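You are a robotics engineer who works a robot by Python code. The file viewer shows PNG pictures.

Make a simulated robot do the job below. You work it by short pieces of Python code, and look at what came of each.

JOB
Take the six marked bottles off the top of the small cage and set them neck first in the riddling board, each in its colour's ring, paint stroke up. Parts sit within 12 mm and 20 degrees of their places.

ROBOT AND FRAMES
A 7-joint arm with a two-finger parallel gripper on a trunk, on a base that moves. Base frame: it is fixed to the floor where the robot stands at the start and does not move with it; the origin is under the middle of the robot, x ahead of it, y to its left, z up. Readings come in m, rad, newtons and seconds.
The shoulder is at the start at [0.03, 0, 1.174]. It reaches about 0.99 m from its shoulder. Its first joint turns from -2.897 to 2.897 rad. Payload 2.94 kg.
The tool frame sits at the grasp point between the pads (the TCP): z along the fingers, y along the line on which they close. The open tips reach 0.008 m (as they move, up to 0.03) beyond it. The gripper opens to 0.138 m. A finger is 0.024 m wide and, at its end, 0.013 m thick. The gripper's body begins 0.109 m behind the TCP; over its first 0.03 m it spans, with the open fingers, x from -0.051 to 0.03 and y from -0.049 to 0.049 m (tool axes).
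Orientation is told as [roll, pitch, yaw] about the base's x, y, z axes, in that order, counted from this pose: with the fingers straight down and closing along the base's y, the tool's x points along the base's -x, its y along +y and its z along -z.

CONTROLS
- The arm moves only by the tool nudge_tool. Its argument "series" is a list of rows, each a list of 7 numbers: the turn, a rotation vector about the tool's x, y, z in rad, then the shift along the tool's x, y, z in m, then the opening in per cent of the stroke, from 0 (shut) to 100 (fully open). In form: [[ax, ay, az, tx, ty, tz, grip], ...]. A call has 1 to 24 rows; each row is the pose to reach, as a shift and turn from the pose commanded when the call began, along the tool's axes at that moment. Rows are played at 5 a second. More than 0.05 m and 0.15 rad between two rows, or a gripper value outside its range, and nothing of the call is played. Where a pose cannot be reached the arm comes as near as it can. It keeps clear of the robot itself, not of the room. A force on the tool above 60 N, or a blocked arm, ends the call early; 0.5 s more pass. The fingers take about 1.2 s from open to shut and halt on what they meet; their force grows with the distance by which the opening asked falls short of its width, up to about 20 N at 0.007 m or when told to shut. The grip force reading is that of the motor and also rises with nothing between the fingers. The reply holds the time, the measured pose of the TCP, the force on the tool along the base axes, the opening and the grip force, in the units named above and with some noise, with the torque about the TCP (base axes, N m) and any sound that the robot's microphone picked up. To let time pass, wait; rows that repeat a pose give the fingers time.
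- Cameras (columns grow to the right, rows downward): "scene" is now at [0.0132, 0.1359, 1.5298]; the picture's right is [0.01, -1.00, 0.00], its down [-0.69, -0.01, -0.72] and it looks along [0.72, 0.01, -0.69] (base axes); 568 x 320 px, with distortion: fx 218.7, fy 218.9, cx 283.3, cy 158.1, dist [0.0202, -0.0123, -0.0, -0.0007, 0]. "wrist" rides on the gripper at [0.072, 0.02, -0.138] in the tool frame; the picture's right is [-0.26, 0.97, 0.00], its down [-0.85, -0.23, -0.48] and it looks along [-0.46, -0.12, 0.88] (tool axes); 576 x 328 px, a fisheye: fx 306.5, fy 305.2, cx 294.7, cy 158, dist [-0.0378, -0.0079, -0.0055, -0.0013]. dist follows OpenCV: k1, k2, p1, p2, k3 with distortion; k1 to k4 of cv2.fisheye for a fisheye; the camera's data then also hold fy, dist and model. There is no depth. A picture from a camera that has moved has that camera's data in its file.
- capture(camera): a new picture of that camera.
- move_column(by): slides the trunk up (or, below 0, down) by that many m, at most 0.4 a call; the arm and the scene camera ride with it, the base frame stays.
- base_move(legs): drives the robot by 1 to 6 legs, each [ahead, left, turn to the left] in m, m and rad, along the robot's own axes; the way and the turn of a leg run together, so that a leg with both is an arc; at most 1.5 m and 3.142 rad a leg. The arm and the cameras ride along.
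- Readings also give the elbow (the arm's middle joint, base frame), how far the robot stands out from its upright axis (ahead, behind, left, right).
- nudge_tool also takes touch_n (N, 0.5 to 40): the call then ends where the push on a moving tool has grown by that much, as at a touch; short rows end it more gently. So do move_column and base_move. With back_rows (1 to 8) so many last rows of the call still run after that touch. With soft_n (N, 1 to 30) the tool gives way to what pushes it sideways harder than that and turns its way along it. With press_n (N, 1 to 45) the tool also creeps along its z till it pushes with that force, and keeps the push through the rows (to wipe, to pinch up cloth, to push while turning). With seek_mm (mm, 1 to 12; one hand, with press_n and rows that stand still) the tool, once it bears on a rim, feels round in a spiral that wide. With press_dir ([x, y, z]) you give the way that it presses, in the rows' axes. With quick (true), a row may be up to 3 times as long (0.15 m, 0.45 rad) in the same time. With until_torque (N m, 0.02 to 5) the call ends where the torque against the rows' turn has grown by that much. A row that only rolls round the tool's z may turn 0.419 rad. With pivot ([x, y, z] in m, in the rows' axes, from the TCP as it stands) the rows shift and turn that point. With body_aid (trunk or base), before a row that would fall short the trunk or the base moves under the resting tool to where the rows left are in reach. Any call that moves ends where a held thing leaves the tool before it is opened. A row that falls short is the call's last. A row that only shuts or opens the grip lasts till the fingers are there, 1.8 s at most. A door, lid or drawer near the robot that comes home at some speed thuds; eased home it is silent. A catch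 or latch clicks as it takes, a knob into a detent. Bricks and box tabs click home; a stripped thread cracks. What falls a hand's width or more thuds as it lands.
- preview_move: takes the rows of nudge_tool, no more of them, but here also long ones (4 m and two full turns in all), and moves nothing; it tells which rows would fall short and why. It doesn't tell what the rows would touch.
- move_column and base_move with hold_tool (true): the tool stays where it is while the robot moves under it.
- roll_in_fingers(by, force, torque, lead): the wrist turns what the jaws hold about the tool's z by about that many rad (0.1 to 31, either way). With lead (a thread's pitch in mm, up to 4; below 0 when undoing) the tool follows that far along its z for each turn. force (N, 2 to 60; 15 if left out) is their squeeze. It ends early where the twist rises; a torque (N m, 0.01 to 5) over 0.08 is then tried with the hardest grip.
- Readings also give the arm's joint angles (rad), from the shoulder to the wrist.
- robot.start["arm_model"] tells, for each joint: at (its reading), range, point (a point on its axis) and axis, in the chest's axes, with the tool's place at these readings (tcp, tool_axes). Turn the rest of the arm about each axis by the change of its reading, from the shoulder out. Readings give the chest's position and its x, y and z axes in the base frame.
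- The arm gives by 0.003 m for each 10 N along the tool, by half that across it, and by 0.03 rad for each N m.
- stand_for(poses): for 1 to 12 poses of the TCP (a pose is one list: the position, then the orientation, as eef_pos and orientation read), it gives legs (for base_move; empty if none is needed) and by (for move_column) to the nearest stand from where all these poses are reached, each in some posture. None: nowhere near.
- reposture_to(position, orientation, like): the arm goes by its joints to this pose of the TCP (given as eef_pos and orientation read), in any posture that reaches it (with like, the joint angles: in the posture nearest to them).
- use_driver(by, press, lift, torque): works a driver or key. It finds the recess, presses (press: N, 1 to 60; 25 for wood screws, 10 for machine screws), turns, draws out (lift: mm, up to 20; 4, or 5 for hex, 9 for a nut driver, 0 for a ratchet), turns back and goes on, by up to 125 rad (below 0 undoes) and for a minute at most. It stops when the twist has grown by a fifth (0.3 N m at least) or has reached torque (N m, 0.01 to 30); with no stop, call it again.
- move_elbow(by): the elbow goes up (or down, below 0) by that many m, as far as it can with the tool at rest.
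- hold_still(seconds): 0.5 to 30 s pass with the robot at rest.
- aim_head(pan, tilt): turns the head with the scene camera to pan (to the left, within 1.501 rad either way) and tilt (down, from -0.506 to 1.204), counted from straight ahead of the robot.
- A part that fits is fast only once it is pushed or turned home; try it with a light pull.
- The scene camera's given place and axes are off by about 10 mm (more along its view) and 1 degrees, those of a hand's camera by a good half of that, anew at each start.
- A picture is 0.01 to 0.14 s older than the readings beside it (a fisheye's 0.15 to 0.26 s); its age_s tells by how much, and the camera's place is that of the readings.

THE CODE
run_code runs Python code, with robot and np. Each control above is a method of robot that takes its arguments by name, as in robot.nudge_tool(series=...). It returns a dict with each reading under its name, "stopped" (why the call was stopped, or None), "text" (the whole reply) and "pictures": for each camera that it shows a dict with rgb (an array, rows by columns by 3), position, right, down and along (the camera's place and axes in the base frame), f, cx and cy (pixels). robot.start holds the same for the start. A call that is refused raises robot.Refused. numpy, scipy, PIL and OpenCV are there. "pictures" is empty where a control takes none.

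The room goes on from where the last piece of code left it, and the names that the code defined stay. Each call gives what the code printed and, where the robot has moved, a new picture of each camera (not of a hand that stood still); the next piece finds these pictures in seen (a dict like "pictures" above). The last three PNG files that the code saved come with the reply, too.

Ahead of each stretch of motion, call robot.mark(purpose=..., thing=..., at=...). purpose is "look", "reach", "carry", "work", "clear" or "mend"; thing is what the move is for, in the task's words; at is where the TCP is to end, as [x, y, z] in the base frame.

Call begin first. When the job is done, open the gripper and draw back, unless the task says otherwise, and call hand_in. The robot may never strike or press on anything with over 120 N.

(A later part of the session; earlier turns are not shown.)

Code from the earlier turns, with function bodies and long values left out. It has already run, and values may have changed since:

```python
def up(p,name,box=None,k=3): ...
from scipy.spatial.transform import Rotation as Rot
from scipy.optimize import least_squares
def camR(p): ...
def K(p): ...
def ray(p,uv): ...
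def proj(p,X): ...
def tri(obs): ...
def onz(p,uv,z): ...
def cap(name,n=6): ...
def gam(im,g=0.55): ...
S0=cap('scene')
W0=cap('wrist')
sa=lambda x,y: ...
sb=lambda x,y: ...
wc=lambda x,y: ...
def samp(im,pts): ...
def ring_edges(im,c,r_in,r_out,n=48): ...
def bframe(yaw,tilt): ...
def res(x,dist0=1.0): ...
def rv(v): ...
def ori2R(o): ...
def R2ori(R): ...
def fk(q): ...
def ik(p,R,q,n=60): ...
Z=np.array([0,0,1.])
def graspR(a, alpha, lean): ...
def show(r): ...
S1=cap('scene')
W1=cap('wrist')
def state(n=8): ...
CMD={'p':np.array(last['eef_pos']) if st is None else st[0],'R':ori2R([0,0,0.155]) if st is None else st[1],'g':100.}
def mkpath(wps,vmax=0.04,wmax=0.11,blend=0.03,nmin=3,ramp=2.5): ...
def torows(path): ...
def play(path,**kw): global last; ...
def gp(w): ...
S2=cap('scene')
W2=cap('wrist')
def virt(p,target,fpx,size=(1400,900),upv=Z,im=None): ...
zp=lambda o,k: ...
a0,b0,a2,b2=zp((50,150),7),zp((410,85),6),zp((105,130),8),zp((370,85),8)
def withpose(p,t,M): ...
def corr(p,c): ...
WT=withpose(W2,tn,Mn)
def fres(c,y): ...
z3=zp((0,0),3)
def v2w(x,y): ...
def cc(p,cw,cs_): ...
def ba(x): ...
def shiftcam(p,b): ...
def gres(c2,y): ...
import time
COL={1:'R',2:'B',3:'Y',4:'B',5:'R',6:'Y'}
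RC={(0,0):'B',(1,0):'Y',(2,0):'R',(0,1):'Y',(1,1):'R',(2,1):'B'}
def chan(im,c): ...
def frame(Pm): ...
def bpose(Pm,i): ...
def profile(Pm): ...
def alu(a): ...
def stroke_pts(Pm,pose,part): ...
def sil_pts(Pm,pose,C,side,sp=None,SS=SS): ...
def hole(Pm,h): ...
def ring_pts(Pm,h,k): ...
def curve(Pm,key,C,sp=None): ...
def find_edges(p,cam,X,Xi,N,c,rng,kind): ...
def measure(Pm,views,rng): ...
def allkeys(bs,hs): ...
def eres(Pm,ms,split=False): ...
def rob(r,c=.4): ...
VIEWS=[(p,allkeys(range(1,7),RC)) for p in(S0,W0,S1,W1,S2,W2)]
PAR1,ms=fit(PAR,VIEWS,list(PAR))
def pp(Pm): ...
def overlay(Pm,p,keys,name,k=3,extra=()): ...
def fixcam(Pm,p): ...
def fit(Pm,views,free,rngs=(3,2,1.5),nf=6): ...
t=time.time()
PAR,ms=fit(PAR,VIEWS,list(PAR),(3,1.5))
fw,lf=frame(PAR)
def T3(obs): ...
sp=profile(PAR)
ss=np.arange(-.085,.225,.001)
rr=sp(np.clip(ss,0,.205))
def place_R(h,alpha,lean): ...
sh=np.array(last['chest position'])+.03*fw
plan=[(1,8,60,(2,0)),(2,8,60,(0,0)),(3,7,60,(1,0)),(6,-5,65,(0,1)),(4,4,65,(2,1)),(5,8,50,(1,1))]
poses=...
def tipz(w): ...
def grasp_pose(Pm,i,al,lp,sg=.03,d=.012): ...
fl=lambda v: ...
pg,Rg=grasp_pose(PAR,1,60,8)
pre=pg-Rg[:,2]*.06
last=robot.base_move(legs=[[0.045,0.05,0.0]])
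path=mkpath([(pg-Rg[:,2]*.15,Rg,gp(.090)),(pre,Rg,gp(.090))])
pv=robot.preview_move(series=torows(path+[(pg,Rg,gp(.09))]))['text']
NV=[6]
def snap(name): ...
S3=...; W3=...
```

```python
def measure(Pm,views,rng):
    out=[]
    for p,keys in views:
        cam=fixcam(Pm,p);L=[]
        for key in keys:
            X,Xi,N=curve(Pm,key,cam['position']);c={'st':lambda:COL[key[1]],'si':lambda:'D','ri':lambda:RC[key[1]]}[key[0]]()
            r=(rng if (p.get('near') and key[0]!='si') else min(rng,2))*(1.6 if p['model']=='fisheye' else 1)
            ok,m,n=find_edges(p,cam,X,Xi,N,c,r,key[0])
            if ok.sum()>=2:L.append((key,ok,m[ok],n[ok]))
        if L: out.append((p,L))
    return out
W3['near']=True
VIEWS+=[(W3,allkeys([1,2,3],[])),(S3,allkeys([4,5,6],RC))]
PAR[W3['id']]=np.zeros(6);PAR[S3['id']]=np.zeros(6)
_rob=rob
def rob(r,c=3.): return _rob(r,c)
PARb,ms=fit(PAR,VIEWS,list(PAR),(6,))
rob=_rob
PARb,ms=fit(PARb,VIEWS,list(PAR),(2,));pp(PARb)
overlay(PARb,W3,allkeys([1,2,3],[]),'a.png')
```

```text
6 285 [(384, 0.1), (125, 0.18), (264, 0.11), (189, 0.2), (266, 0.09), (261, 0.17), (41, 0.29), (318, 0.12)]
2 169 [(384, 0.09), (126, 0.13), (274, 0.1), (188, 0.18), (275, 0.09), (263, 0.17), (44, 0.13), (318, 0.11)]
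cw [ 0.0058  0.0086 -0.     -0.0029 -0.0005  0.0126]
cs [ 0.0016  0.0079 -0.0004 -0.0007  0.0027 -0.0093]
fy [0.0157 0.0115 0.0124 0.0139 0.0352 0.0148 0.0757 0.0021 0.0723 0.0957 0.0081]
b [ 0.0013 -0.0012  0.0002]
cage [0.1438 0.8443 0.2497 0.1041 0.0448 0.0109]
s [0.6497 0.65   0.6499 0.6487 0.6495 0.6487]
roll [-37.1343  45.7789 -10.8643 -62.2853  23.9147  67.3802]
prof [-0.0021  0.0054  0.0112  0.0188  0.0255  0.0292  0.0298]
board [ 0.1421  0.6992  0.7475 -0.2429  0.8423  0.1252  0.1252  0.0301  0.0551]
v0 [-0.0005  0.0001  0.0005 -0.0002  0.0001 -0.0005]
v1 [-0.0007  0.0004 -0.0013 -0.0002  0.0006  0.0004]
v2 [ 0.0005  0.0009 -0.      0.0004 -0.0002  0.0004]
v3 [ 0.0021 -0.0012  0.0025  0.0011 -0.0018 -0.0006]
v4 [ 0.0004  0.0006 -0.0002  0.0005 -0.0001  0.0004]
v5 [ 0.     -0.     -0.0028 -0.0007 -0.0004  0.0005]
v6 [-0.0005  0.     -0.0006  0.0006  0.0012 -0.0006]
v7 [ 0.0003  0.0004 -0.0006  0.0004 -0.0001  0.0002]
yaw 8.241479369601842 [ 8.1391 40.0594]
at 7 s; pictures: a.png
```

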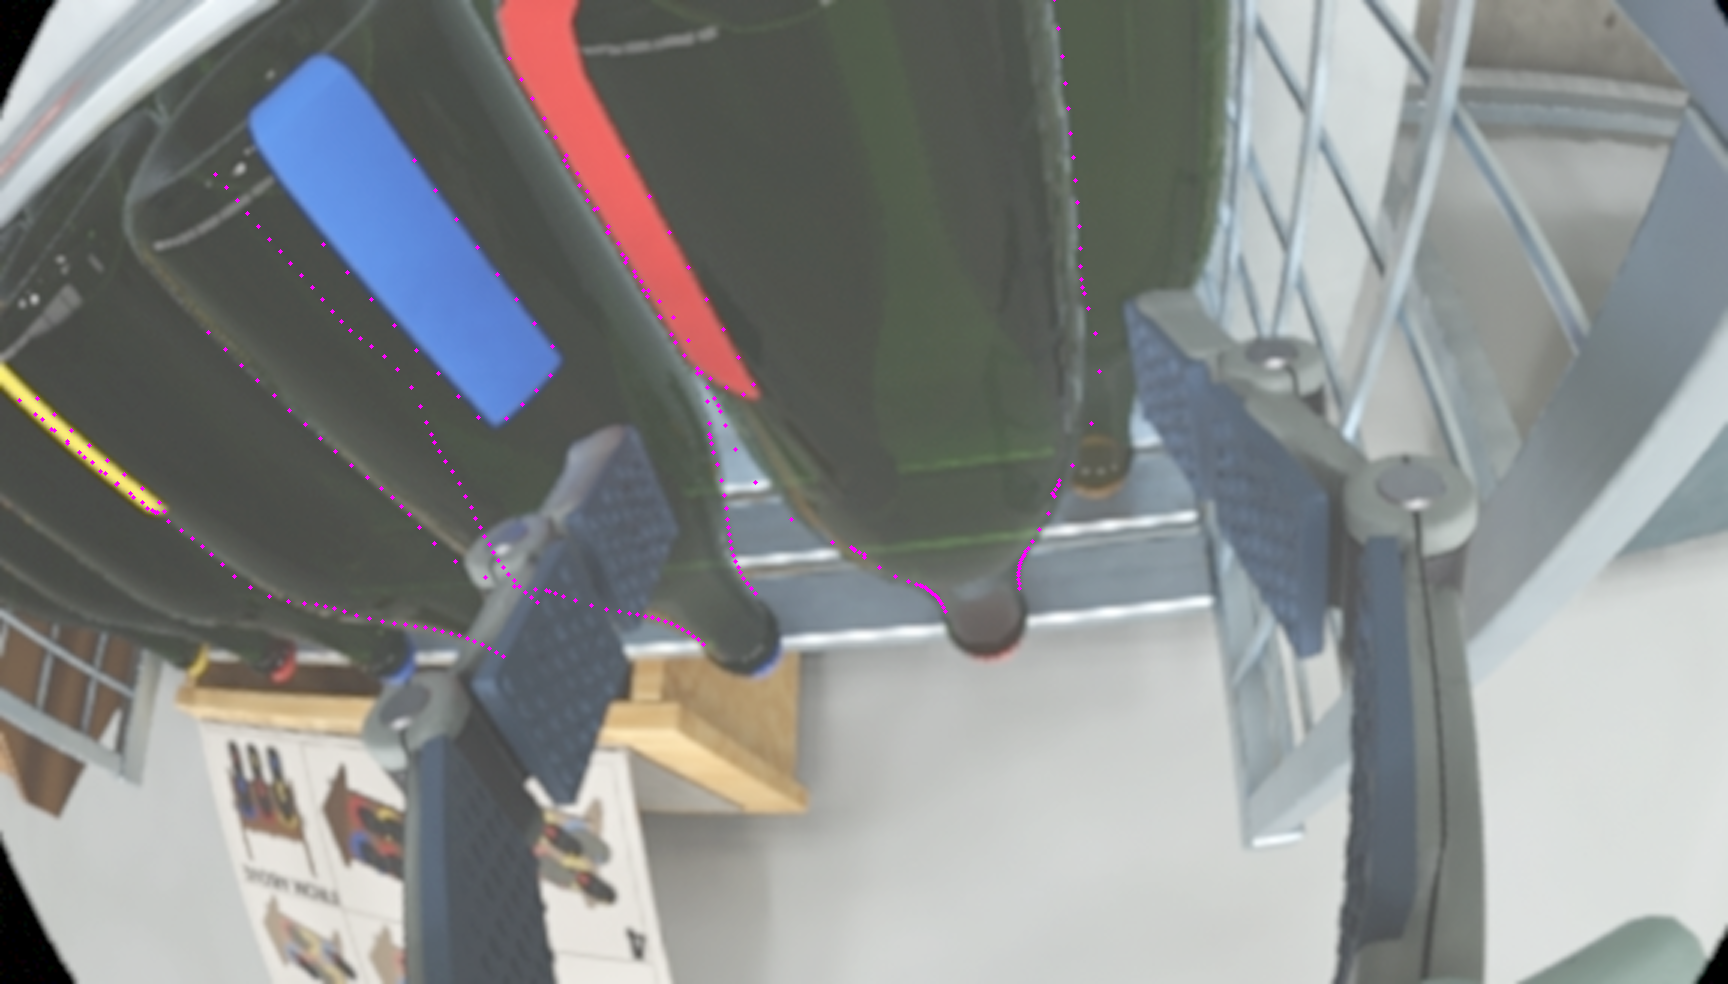

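```python
LIP={1:[(S0,sa(247,178)),(W0,wc(1474,675)),(W1,z3(1361,800)),(W3,z3(987,620))],2:[(S0,sa(426,165)),(W0,wc(1282,742)),(W1,z3(1242,836)),(W2,z3(1107,436)),(S1,z3(614,474)),(W3,z3(744,640))],
 3:[(S0,sa(604,155)),(W0,wc(1086,806)),(W1,z3(1113,870)),(W2,z3(931,477)),(S1,z3(682,476))],4:[(S0,sa(774,138)),(W1,z3(977,898)),(W2,z3(758,515)),(S1,z3(750,477))]}
for Pm in(PAR,PARb):
    a,l=frame(Pm)
    for i,o in LIP.items():
        X,e=tri([(fixcam(Pm,p),uv) for p,uv in o]);d=X-bpose(Pm,i)[0];print(i,np.array([d@a,d@l,d[2],X[2]]),np.abs(e).max())
im=np.clip((gam(W3['rgb'],.6).astype(float)-50)*2.5,0,255).astype(np.uint8)
up(im,'a.png',(140,0,400,240),5)
print(W3['rgb'][180,275:300:2],W3['rgb'][205,305:350:3])
```

```text
1 [ 0.2242 -0.0002 -0.0022  0.8452] 1.6
2 [ 0.2183 -0.0002 -0.0003  0.8471] 1.1
3 [0.2157 0.0001 0.0015 0.8489] 0.6
4 [0.2136 0.0007 0.0053 0.8527] 0.8
1 [ 0.2222 -0.0004  0.0001  0.8443] 1.1
2 [ 0.2178 -0.0002  0.001   0.8453] 1.0
3 [0.2166 0.0001 0.0009 0.8452] 0.6
4 [0.2139 0.0005 0.0047 0.849 ] 0.7
[[67 75 78]
 [78 78 70]
 [77 71 58]
 [64 62 52]
 [58 60 53]
 [56 59 52]
 [54 58 49]
 [51 55 46]
 [51 55 46]
 [47 52 44]
 [44 49 42]
 [44 50 41]
 [44 52 42]] [[ 84  97 108]
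 [ 79  92 102]
 [ 72  84  93]
 [ 53  60  60]
 [ 64  66  63]
 [ 62  59  58]
 [ 61  57  55]
 [ 60  56  54]
 [ 61  56  54]
 [ 60  56  53]
 [ 61  57  55]
 [ 65  62  60]
 [ 48  51  49]
 [152 159 163]
 [177 185 192]]
at 7 s; pictures: a.png
```

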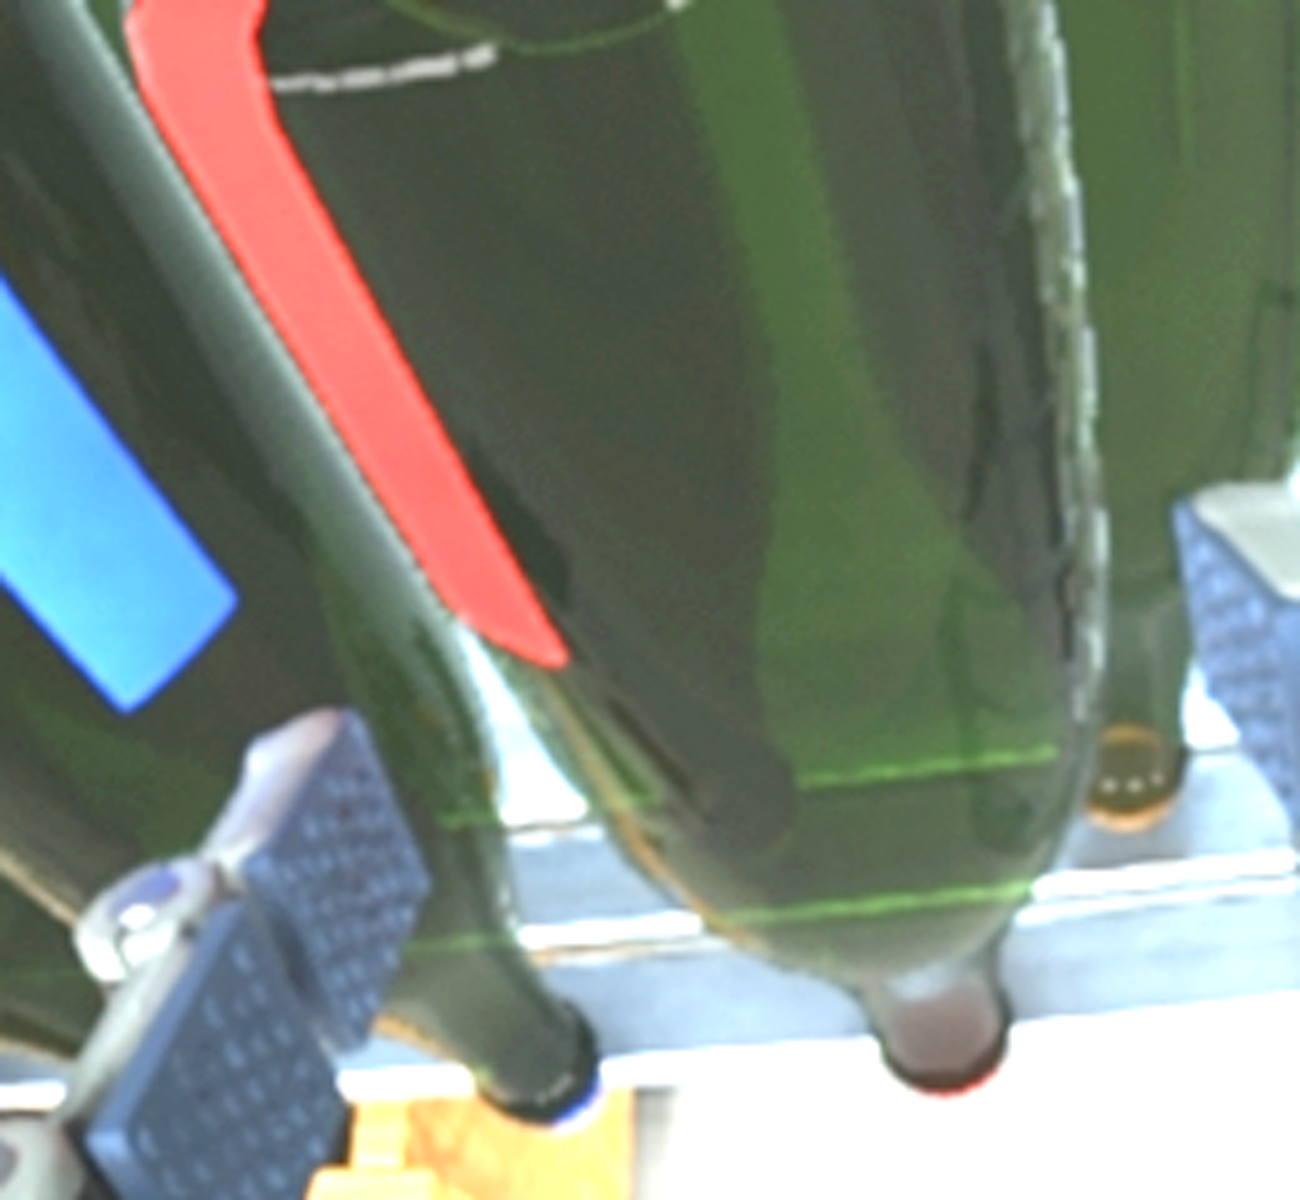

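```python
from scipy.interpolate import PchipInterpolator
KN=np.array([0.,.035,.06,.08,.10,.125,.15,.18,.205])
def profile(Pm): return PchipInterpolator(KN,Pm['cage'][4]-np.r_[0,0,Pm['prof']])
_fe=find_edges
def find_edges(p,cam,X,Xi,N,c,rng,kind):
    if kind=='si' and p.get('near') and ('ch','D') not in p: p['ch','D']=255-np.clip((p['rgb'][...,2].astype(float)-55)*2.5,0,255)
    return _fe(p,cam,X,Xi,N,c,rng,kind)
W3.pop(('ch','D'),None)
PARb['cage'][4]=.044;PARb['cage'][1]=.8455;PARb['prof']=np.array([.002,.006,.011,.018,.024,.028,.029])
PARc,ms=fit(PARb,VIEWS,list(PAR),(2,1.5,1.5));pp(PARc)
overlay(PARc,W3,allkeys([1,2,3],[]),'a.png')
def true_tool(Pm,p):
    cam=fixcam(Pm,p);ct=corr(WT,Pm['cw']);R=camR(cam)@camR(ct).T;return cam['position']-R@ct['position'],R
for Pm in(PARb,PARc):
    pt,Rt=true_tool(Pm,W3);pg,Rg=grasp_pose(Pm,1,60,8)
    print('true-cmd',1000*(pt-CMD['p']),'grasp in tool',1000*Rt.T@(pg-pt),np.degrees(Rot.from_matrix(Rt.T@Rg).as_rotvec()))
```

```text
2 171 [(389, 0.09), (124, 0.13), (265, 0.1), (188, 0.17), (275, 0.09), (262, 0.17), (74, 0.11), (316, 0.11)]
1.5 172 [(384, 0.09), (125, 0.12), (267, 0.1), (188, 0.18), (273, 0.09), (262, 0.18), (85, 0.13), (319, 0.11)]
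1.5 170 [(381, 0.09), (125, 0.12), (260, 0.1), (189, 0.17), (267, 0.09), (263, 0.17), (93, 0.13), (317, 0.11)]
cw [ 0.0066  0.0085 -0.0002 -0.0029 -0.0003  0.0125]
cs [ 0.0015  0.0086 -0.     -0.0015  0.0029 -0.0084]
fy [0.0157 0.0115 0.0124 0.0139 0.0353 0.0147 0.0758 0.0021 0.0724 0.0957 0.008 ]
b [ 0.0015 -0.0014  0.0002]
cage [0.142  0.8456 0.2511 0.1041 0.0436 0.011 ]
s [0.6492 0.6493 0.6491 0.6496 0.649  0.6488]
roll [-38.5838  46.8272 -11.6282 -64.8345  24.2572  69.1398]
prof [0.0002 0.003  0.0074 0.0158 0.0226 0.0275 0.0286]
board [ 0.1415  0.6995  0.7467 -0.2424  0.8425  0.1251  0.125   0.0301  0.055 ]
v0 [-0.0004  0.0001  0.0005 -0.0001  0.     -0.0004]
v1 [-0.0008  0.0004 -0.0012 -0.0002  0.0005  0.0003]
v2 [ 0.0006  0.001   0.      0.0003 -0.0002  0.0004]
v3 [ 0.002  -0.0012  0.0029  0.0011 -0.0017 -0.0006]
v4 [ 0.0005  0.0007 -0.0002  0.0004 -0.0001  0.0003]
v5 [-0.0001 -0.0005 -0.0025 -0.0006 -0.0004  0.0006]
v6 [-0.0001  0.0004 -0.0018  0.0006  0.001  -0.0006]
v7 [ 0.0002  0.0005 -0.0007  0.0005 -0.0001  0.0003]
yaw 8.137433509022738 [ 8.1082 40.0783]
true-cmd [ 0.6567 -1.4265  0.579 ] grasp in tool [ 1.5365  1.5528 61.8188] [0.1499 0.1831 0.1332]
true-cmd [ 0.5323 -1.3424  0.4634] grasp in tool [ 1.0851  1.4608 61.844 ] [0.1945 0.1725 0.294 ]
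at 7 s; pictures: a.png
```

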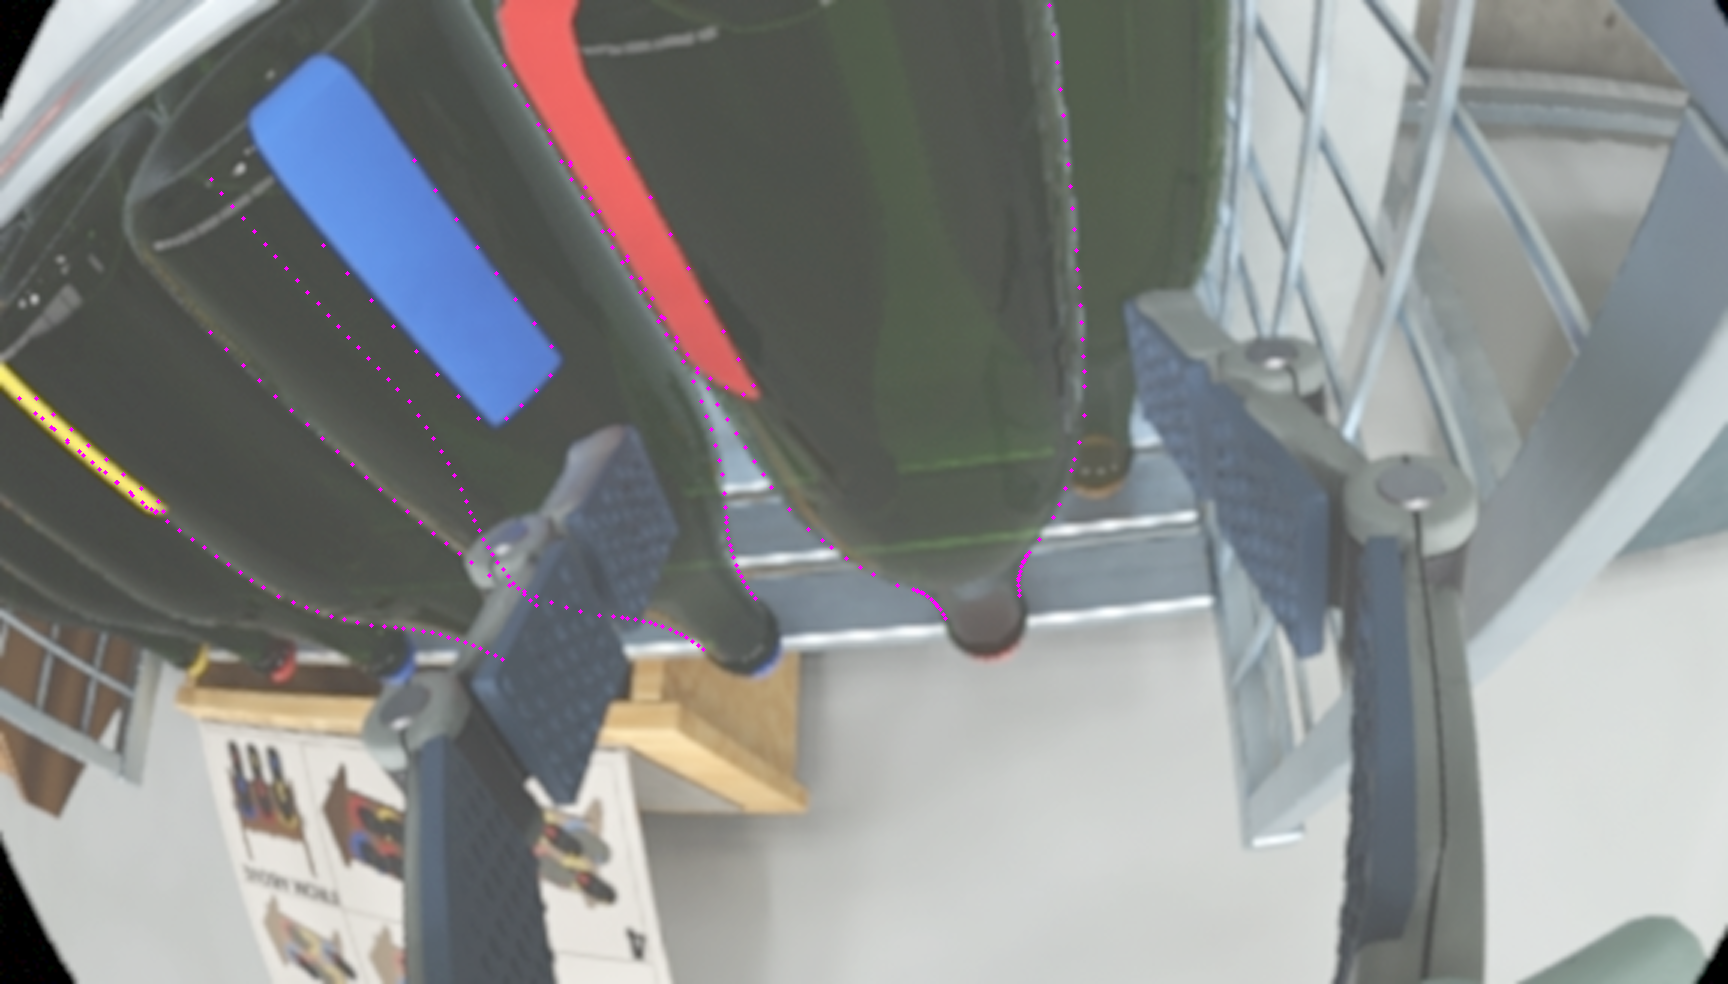

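```python
PAR=PARc;fw,lf=frame(PAR)
pt,Rt=true_tool(PAR,W3);CMD.update(p=pt,R=Rt)
pg,Rg=grasp_pose(PAR,1,60,8,sg=.028);pg=pg+Rg[:,1]*.0007
robot.mark(purpose='reach',thing='red marked bottle',at=fl(pg))
play(mkpath([(pg-Rg[:,2]*.035,Rg,CMD['g']),(pg,Rg,CMD['g'])],vmax=.02,blend=.005,ramp=1),touch_n=8)
W4=snap('wrist');overlay(PAR,W4,allkeys([1,2,3],[]),'a.png')
```

```text
{'stopped': None, 'time_s': 10.4, 'eef_pos': [0.5969, 0.5528, 0.8561], 'orientation': [-0.156, -0.518, 0.217], 'ft_force': [0.6, 0.0, 1.6], 'torque': [0.04, -0.03, -0.02], 'grip_width': 0.0917, 'grip_force': 0.1, 'joint angles': [-0.916, 1.304, 0.384, 0.859, -1.049, 1.087, 1.538], 'elbow': [0.3941, 0.2552, 1.2401], 'chest position': [0.2051, -0.0678, 1.174]}
extra {"joints allow a turn about the tool's z of": [1.571, -4.538]}
err mm [-1.6  1.  -0.7] deg [ 0.24  0.05 -0.16]
at 10 s; pictures: scene, wrist, a.png
```

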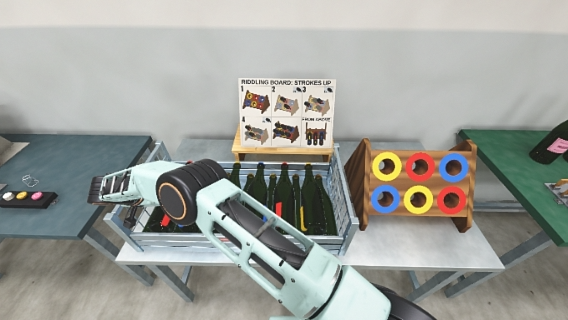

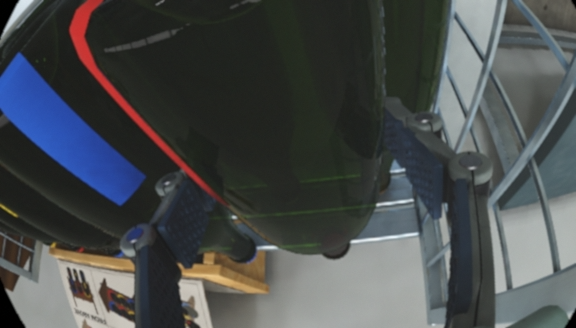

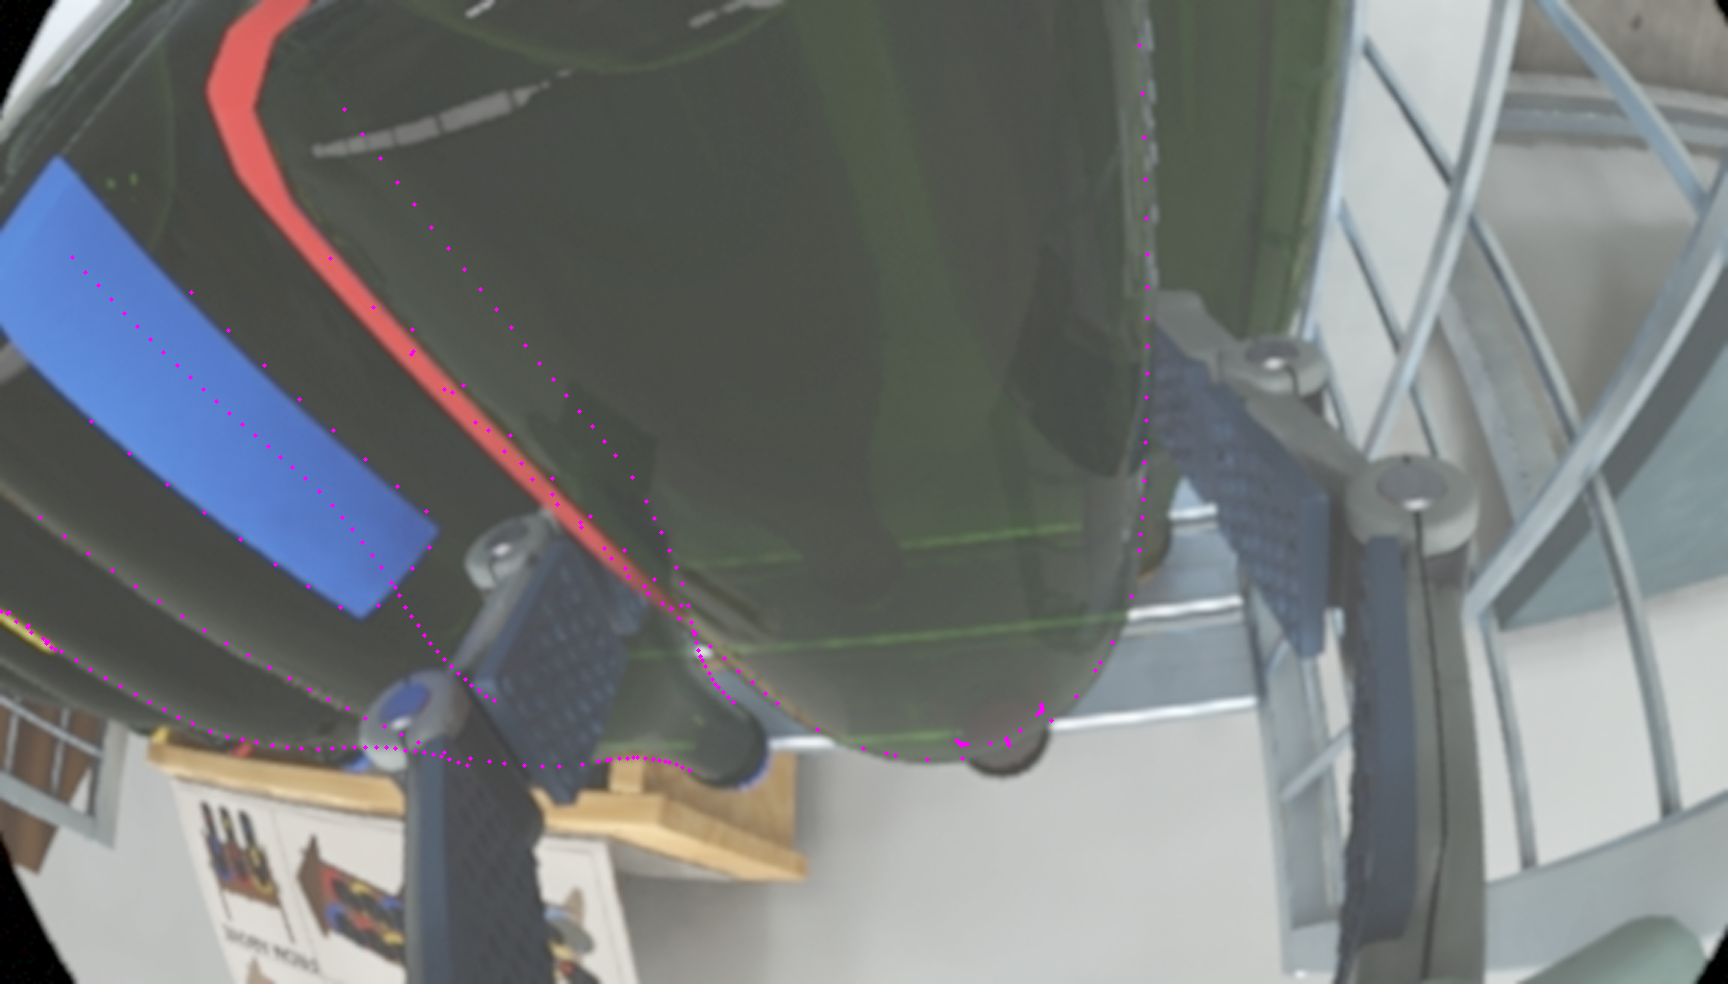

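```python
GH=gp(.074)
robot.mark(purpose='reach',thing='red marked bottle',at=fl(CMD['p']))
play([(CMD['p'],CMD['R'],GH)])
if last['grip_width']>.08:
    tgt=CMD['p']+Z*.05+lf*.005
    robot.mark(purpose='carry',thing='red marked bottle',at=fl(tgt))
    play(mkpath([(tgt,CMD['R'],GH)],vmax=.02,ramp=2))
W5=snap('wrist');overlay(PAR,W5,allkeys([2,3],[]),'a.png')
```

```text
{'stopped': None, 'time_s': 11.4, 'eef_pos': [0.5974, 0.5532, 0.8566], 'orientation': [-0.154, -0.52, 0.214], 'ft_force': [0.3, -0.2, 1.5], 'torque': [-0.01, 0.04, 0.02], 'grip_width': 0.0872, 'grip_force': 20.1, 'joint angles': [-0.916, 1.3, 0.384, 0.864, -1.049, 1.086, 1.541], 'elbow': [0.3929, 0.2546, 1.2423], 'chest position': [0.205, -0.0678, 1.174]}
extra {'mean force': [-0.1, -0.32, 1.21], "joints allow a turn about the tool's z of": [1.571, -4.538]}
err mm [-1.1  1.4 -0.2] deg [ 0.36 -0.04 -0.27]
time_s: 12.9
eef_pos: [0.5963, 0.5577, 0.9065]
orientation: [-0.155, -0.519, 0.218]
ft_force: [0.0, 0.4, 0.4]
torque: [-0.01, 0.01, -0.01]
grip_width: 0.0736
grip_force: 0.1
joint angles: [-0.918, 1.227, 0.394, 0.864, -1.014, 1.143, 1.492]
elbow: [0.3911, 0.2506, 1.2671]
joints allow a turn about the tool's z of: [1.571, -4.538]
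trunk travel left (down, up): [-0.394, 0.059]
robot x, y, heading: [0.201, -0.0664, 0.157]
stands out: [0.509, 0.283, 0.632, 0.283]
chest position: [0.2052, -0.0675, 1.174]
chest axes: [[0.9879, 0.1548, -0.0001], [-0.1548, 0.9879, -0.0001], [0.0001, 0.0001, 1.0]]
head pan, tilt: [0.01, 0.764]
stopped in row 5: the held thing left the tool; the commanded pose is now the measured one
{'stopped': 'stopped in row 5: the held thing left the tool; the commanded pose is now the measured one', 'time_s': 12.9, 'eef_pos': [0.5963, 0.5577, 0.9065], 'orientation': [-0.155, -0.519, 0.218], 'ft_force': [0.0, 0.4, 0.4], 'torque': [-0.01, 0.01, -0.01], 'grip_width': 0.0736, 'grip_force': 0.1, 'joint angles': [-0.918, 1.227, 0.394, 0.864, -1.014, 1.143, 1.492], 'elbow': [0.3911, 0.2506, 1.2671], 'chest position': [0.2052, -0.0675, 1.174]}
extra {"joints allow a turn about the tool's z of": [1.571, -4.538], 'stopped in row 5': 'the held thing left the tool; the commanded pose is now the measured one'}
err mm [0. 0. 0.] deg [0. 0. 0.]
at 13 s; pictures: scene, wrist, a.png
```

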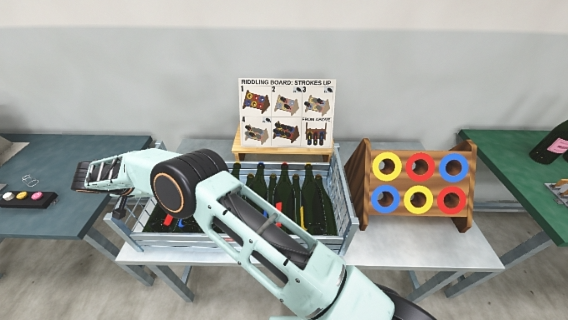

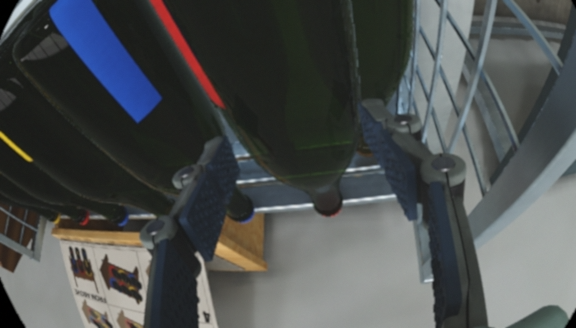

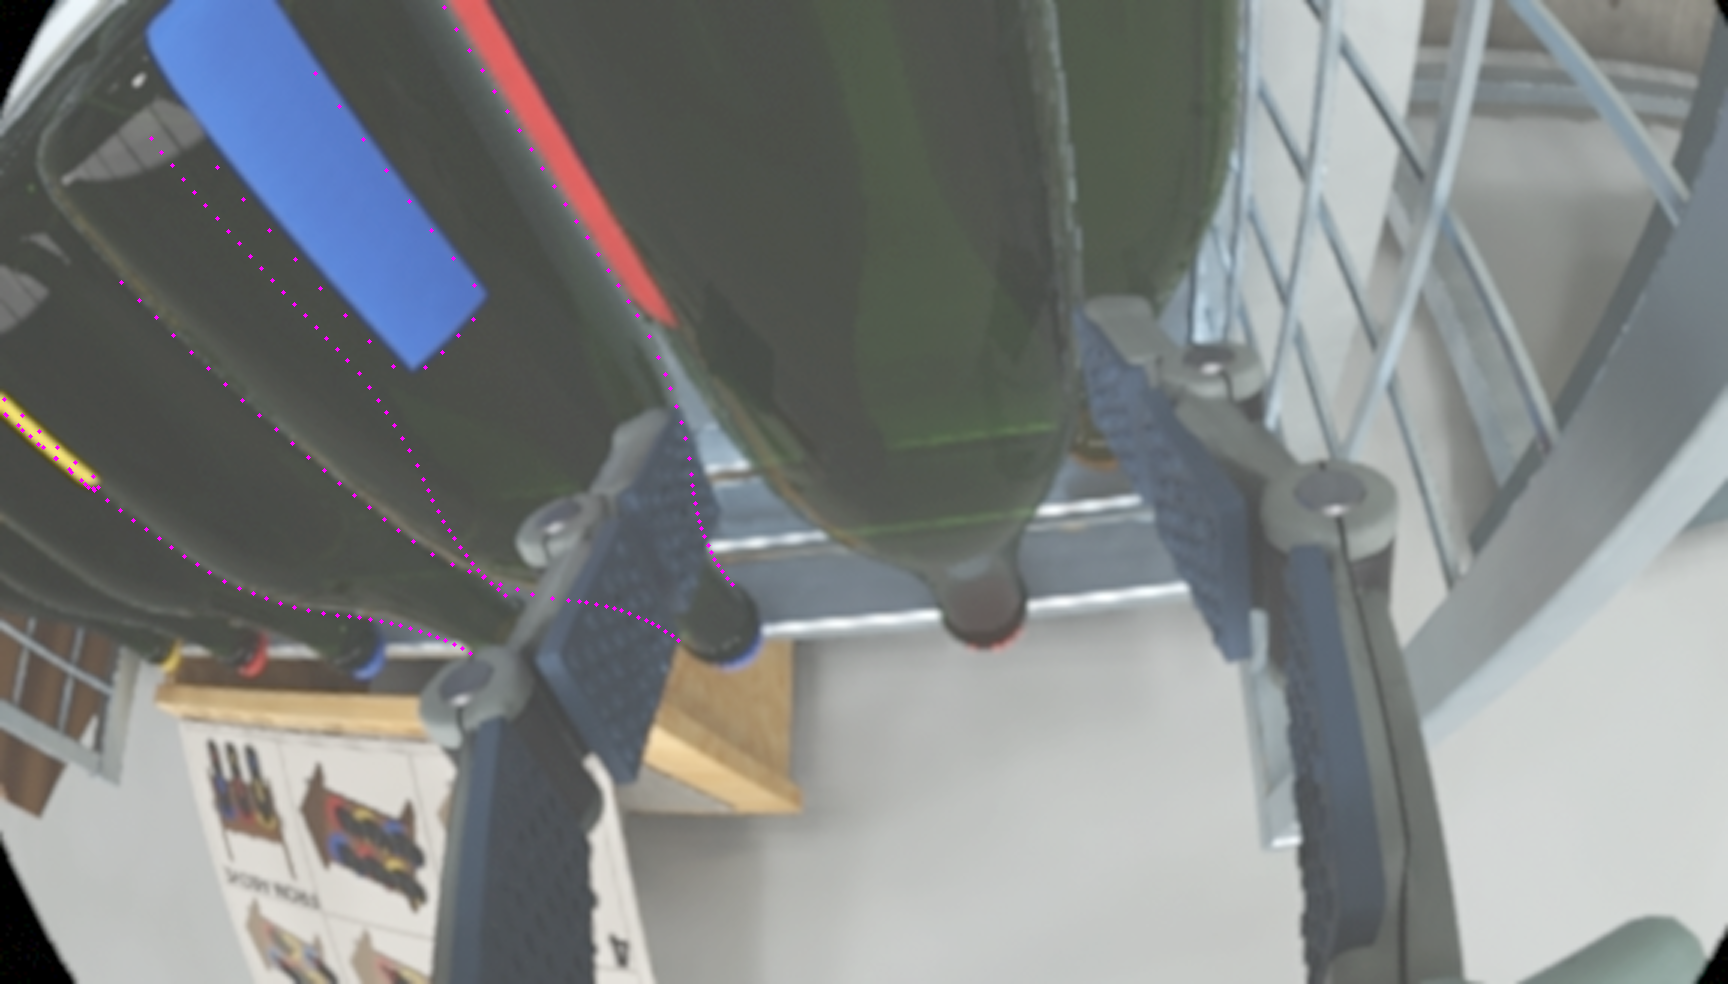

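```python
W4['near']=W5['near']=True
overlay(PAR,W5,allkeys([1,2],[]),'a.png')
def fitview(Pm,p,keys,free_roll=(),rngs=(5,2,1.5)):
    Pm={k:v.copy() for k,v in Pm.items()};Pm.setdefault(p['id'],np.zeros(6));idx=[i-1 for i in free_roll];n=len(idx);P0={k:v.copy() for k,v in Pm.items()}
    def un(x):
        Q=dict(Pm);Q[p['id']]=x[:6];Q['roll']=Pm['roll'].copy();Q['s']=Pm['s'].copy();Q['roll'][idx]=x[6:6+n];Q['s'][idx]=x[6+n:];return Q
    for rng in rngs:
        ms=measure(Pm,[(p,keys)],rng)
        def F(x):
            Q=un(x);return np.r_[_rob(eres(Q,ms),rng/3)/.5,x[:6]/[.003,.003,.003,.0015,.0015,.0015],(Q['roll']-P0['roll'])/.1,(Q['s']-P0['s'])/.003]
        r=least_squares(F,np.r_[Pm[p['id']],Pm['roll'][idx],Pm['s'][idx]],x_scale=.001);Pm=un(r.x)
    e=eres(Pm,ms);print('fit',len(e),np.median(abs(e)).round(2),Pm[p['id']],'roll',np.degrees(Pm['roll']).round(1),'s',Pm['s'])
    return Pm
P4=fitview(PAR,W4,allkeys([1,2,3],[]));pt,Rt=true_tool(P4,W4);o,a,_=bpose(P4,1);print('axis pt in tool',Rt.T@(o+.028*a-pt),Rt.T@a)
P5=fitview(PAR,W5,allkeys([1,2,3],[]),(1,))
overlay(P5,W5,allkeys([1,2],[]),'a.png')
print(last['pictures'].keys())
```

```text
fit 42 0.37 [ 0.002  -0.0052 -0.0061  0.0012 -0.0003 -0.0003] roll [-38.6  46.8 -11.6 -64.8  24.3  69.1] s [0.6492 0.6493 0.6491 0.6496 0.649  0.6488]
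axis pt in tool [-0.0007 -0.0017  0.012 ] [-0.8678  0.0046  0.4969]
fit 59 0.19 [-0.0015  0.0007  0.0002 -0.0008  0.0011  0.0012] roll [-46.4  46.8 -11.6 -64.8  24.3  69.1] s [0.6537 0.6493 0.6491 0.6496 0.649  0.6488]
dict_keys([])
at 13 s; pictures: a.png
```

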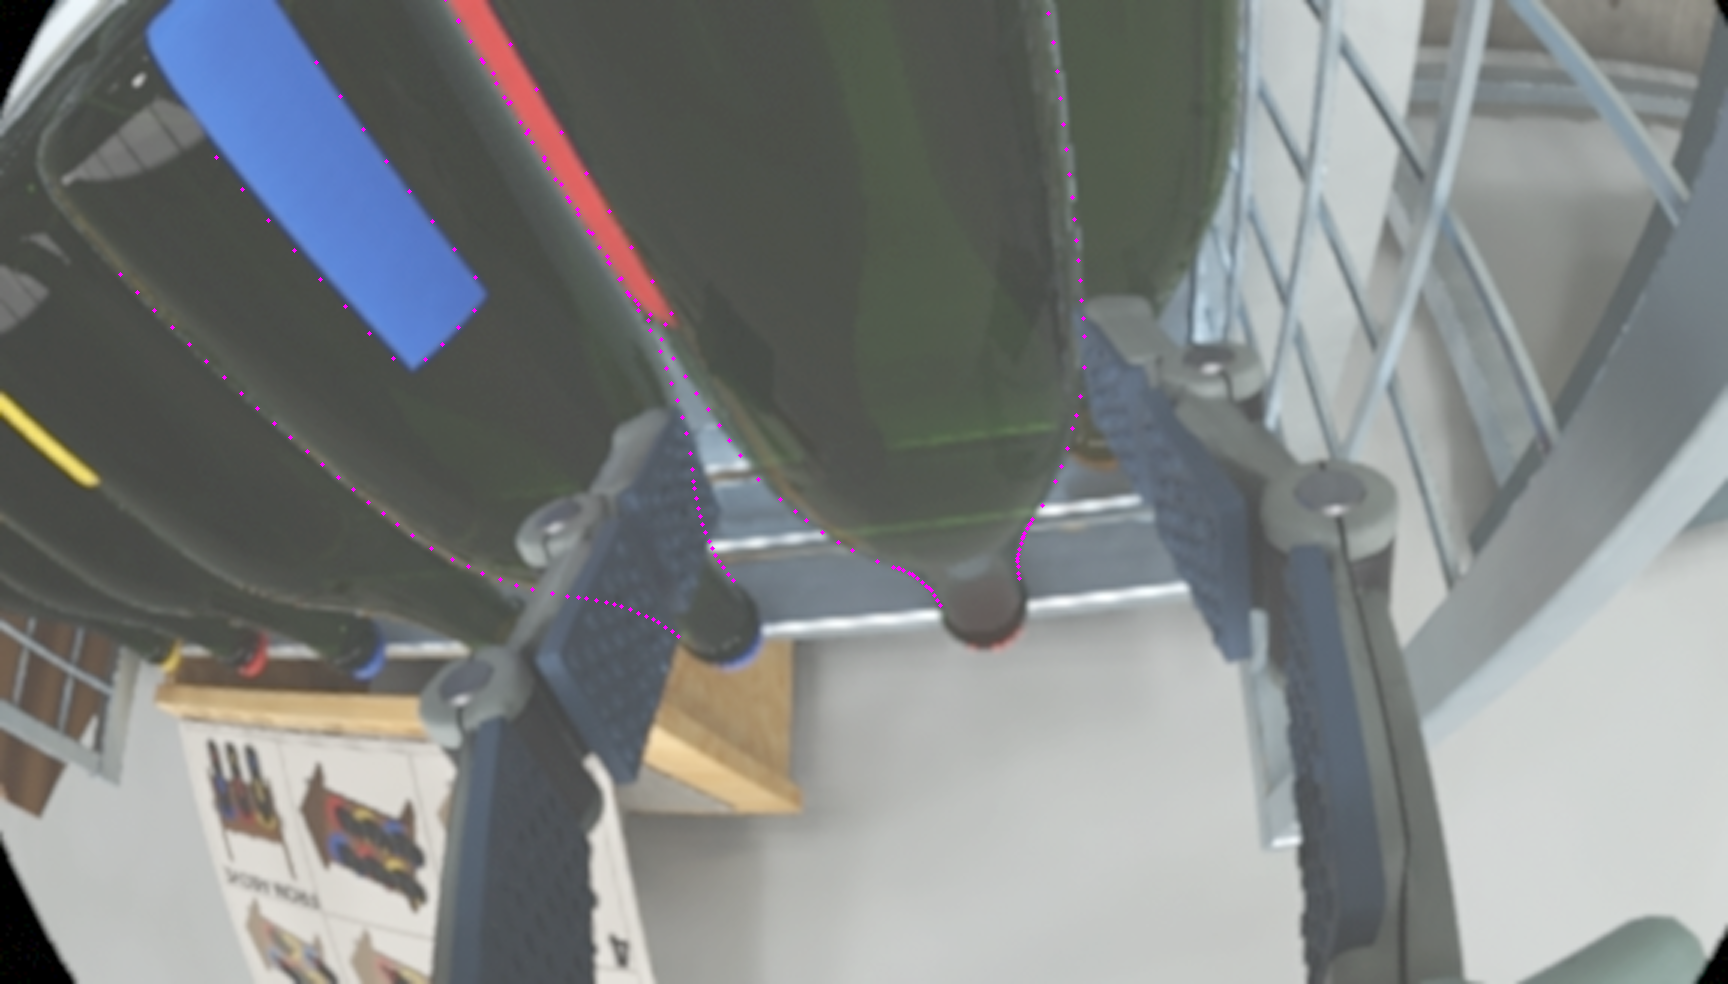

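```python
PAR=P5
pt,Rt=true_tool(PAR,W5);CMD.update(p=pt,R=Rt)
pg,Rg=grasp_pose(PAR,1,70,7,sg=.018,d=.016);pg=pg+Rg[:,1]*.0003
robot.mark(purpose='mend',thing='red marked bottle',at=fl(pg))
GO=gp(.091)
path=mkpath([(pg-Rg[:,2]*.045,Rg,GO)],vmax=.02,ramp=1.5);path=[(p,R,GO) for p,R,g in path]
play(path)
W6=snap('wrist');W6['near']=True;P6=fitview(PAR,W6,allkeys([1,2,3],[]));pt,Rt=true_tool(P6,W6);print(1000*Rt.T@(pg-pt))
if .0895<last['grip_width']<.0935:
    CMD.update(p=pt,R=Rt)
    play(mkpath([(pg-Rg[:,2]*.033,Rg,GO),(pg,Rg,GO)],vmax=.02,blend=.005,ramp=1),touch_n=6)
    W7=snap('wrist');W7['near']=True
    play([(CMD['p'],CMD['R'],0)])
    W8=snap('wrist');W8['near']=True
    up(gam(W7['rgb'],.6),'a.png');up(gam(W8['rgb'],.6),'b.png')
```

```text
{'stopped': None, 'time_s': 14.2, 'eef_pos': [0.5777, 0.5538, 0.8975], 'orientation': [-0.129, -0.341, 0.188], 'ft_force': [0.8, -0.1, 0.6], 'torque': [-0.03, 0.03, 0.0], 'grip_width': 0.0903, 'grip_force': 0.0, 'joint angles': [-0.867, 1.262, 0.485, 0.78, -0.892, 1.21, 1.361], 'elbow': [0.4059, 0.2444, 1.2546], 'chest position': [0.205, -0.0675, 1.174]}
extra {"joints allow a turn about the tool's z of": [1.745, -4.363]}
err mm [-3.   0.3  1.4] deg [-0.01  0.31  0.11]
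fit 86 0.21 [-0.0016  0.0019  0.0037 -0.0001  0.0018  0.0021] roll [-46.4  46.8 -11.6 -64.8  24.3  69.1] s [0.6537 0.6493 0.6491 0.6496 0.649  0.6488]
[ 0.5069  0.322  46.0265]
{'stopped': None, 'time_s': 16.5, 'eef_pos': [0.5926, 0.5532, 0.8545], 'orientation': [-0.127, -0.341, 0.191], 'ft_force': [-3.6, 0.2, 3.7], 'torque': [0.19, 0.1, 0.07], 'grip_width': 0.0911, 'grip_force': 1.2, 'joint angles': [-0.867, 1.354, 0.464, 0.705, -0.894, 1.168, 1.333], 'elbow': [0.4098, 0.2496, 1.222], 'chest position': [0.2048, -0.0679, 1.1741]}
extra {"joints allow a turn about the tool's z of": [1.745, -4.363]}
err mm [-4.1  2.6  0.3] deg [0.1  0.33 0.32]
{'stopped': None, 'time_s': 17.6, 'eef_pos': [0.593, 0.5514, 0.8557], 'orientation': [-0.132, -0.348, 0.191], 'ft_force': [-0.3, -0.7, 5.9], 'torque': [-0.06, 0.08, 0.01], 'grip_width': 0.0863, 'grip_force': 20.2, 'joint angles': [-0.869, 1.349, 0.459, 0.712, -0.897, 1.168, 1.342], 'elbow': [0.4078, 0.252, 1.226], 'chest position': [0.2047, -0.0681, 1.174]}
extra {'mean force': [-1.48, -0.86, 5.07], "joints allow a turn about the tool's z of": [1.745, -4.363]}
err mm [-3.7  0.8  1.5] deg [-0.09 -0.11  0.23]
at 18 s; pictures: scene, wrist, a.png, b.png
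```

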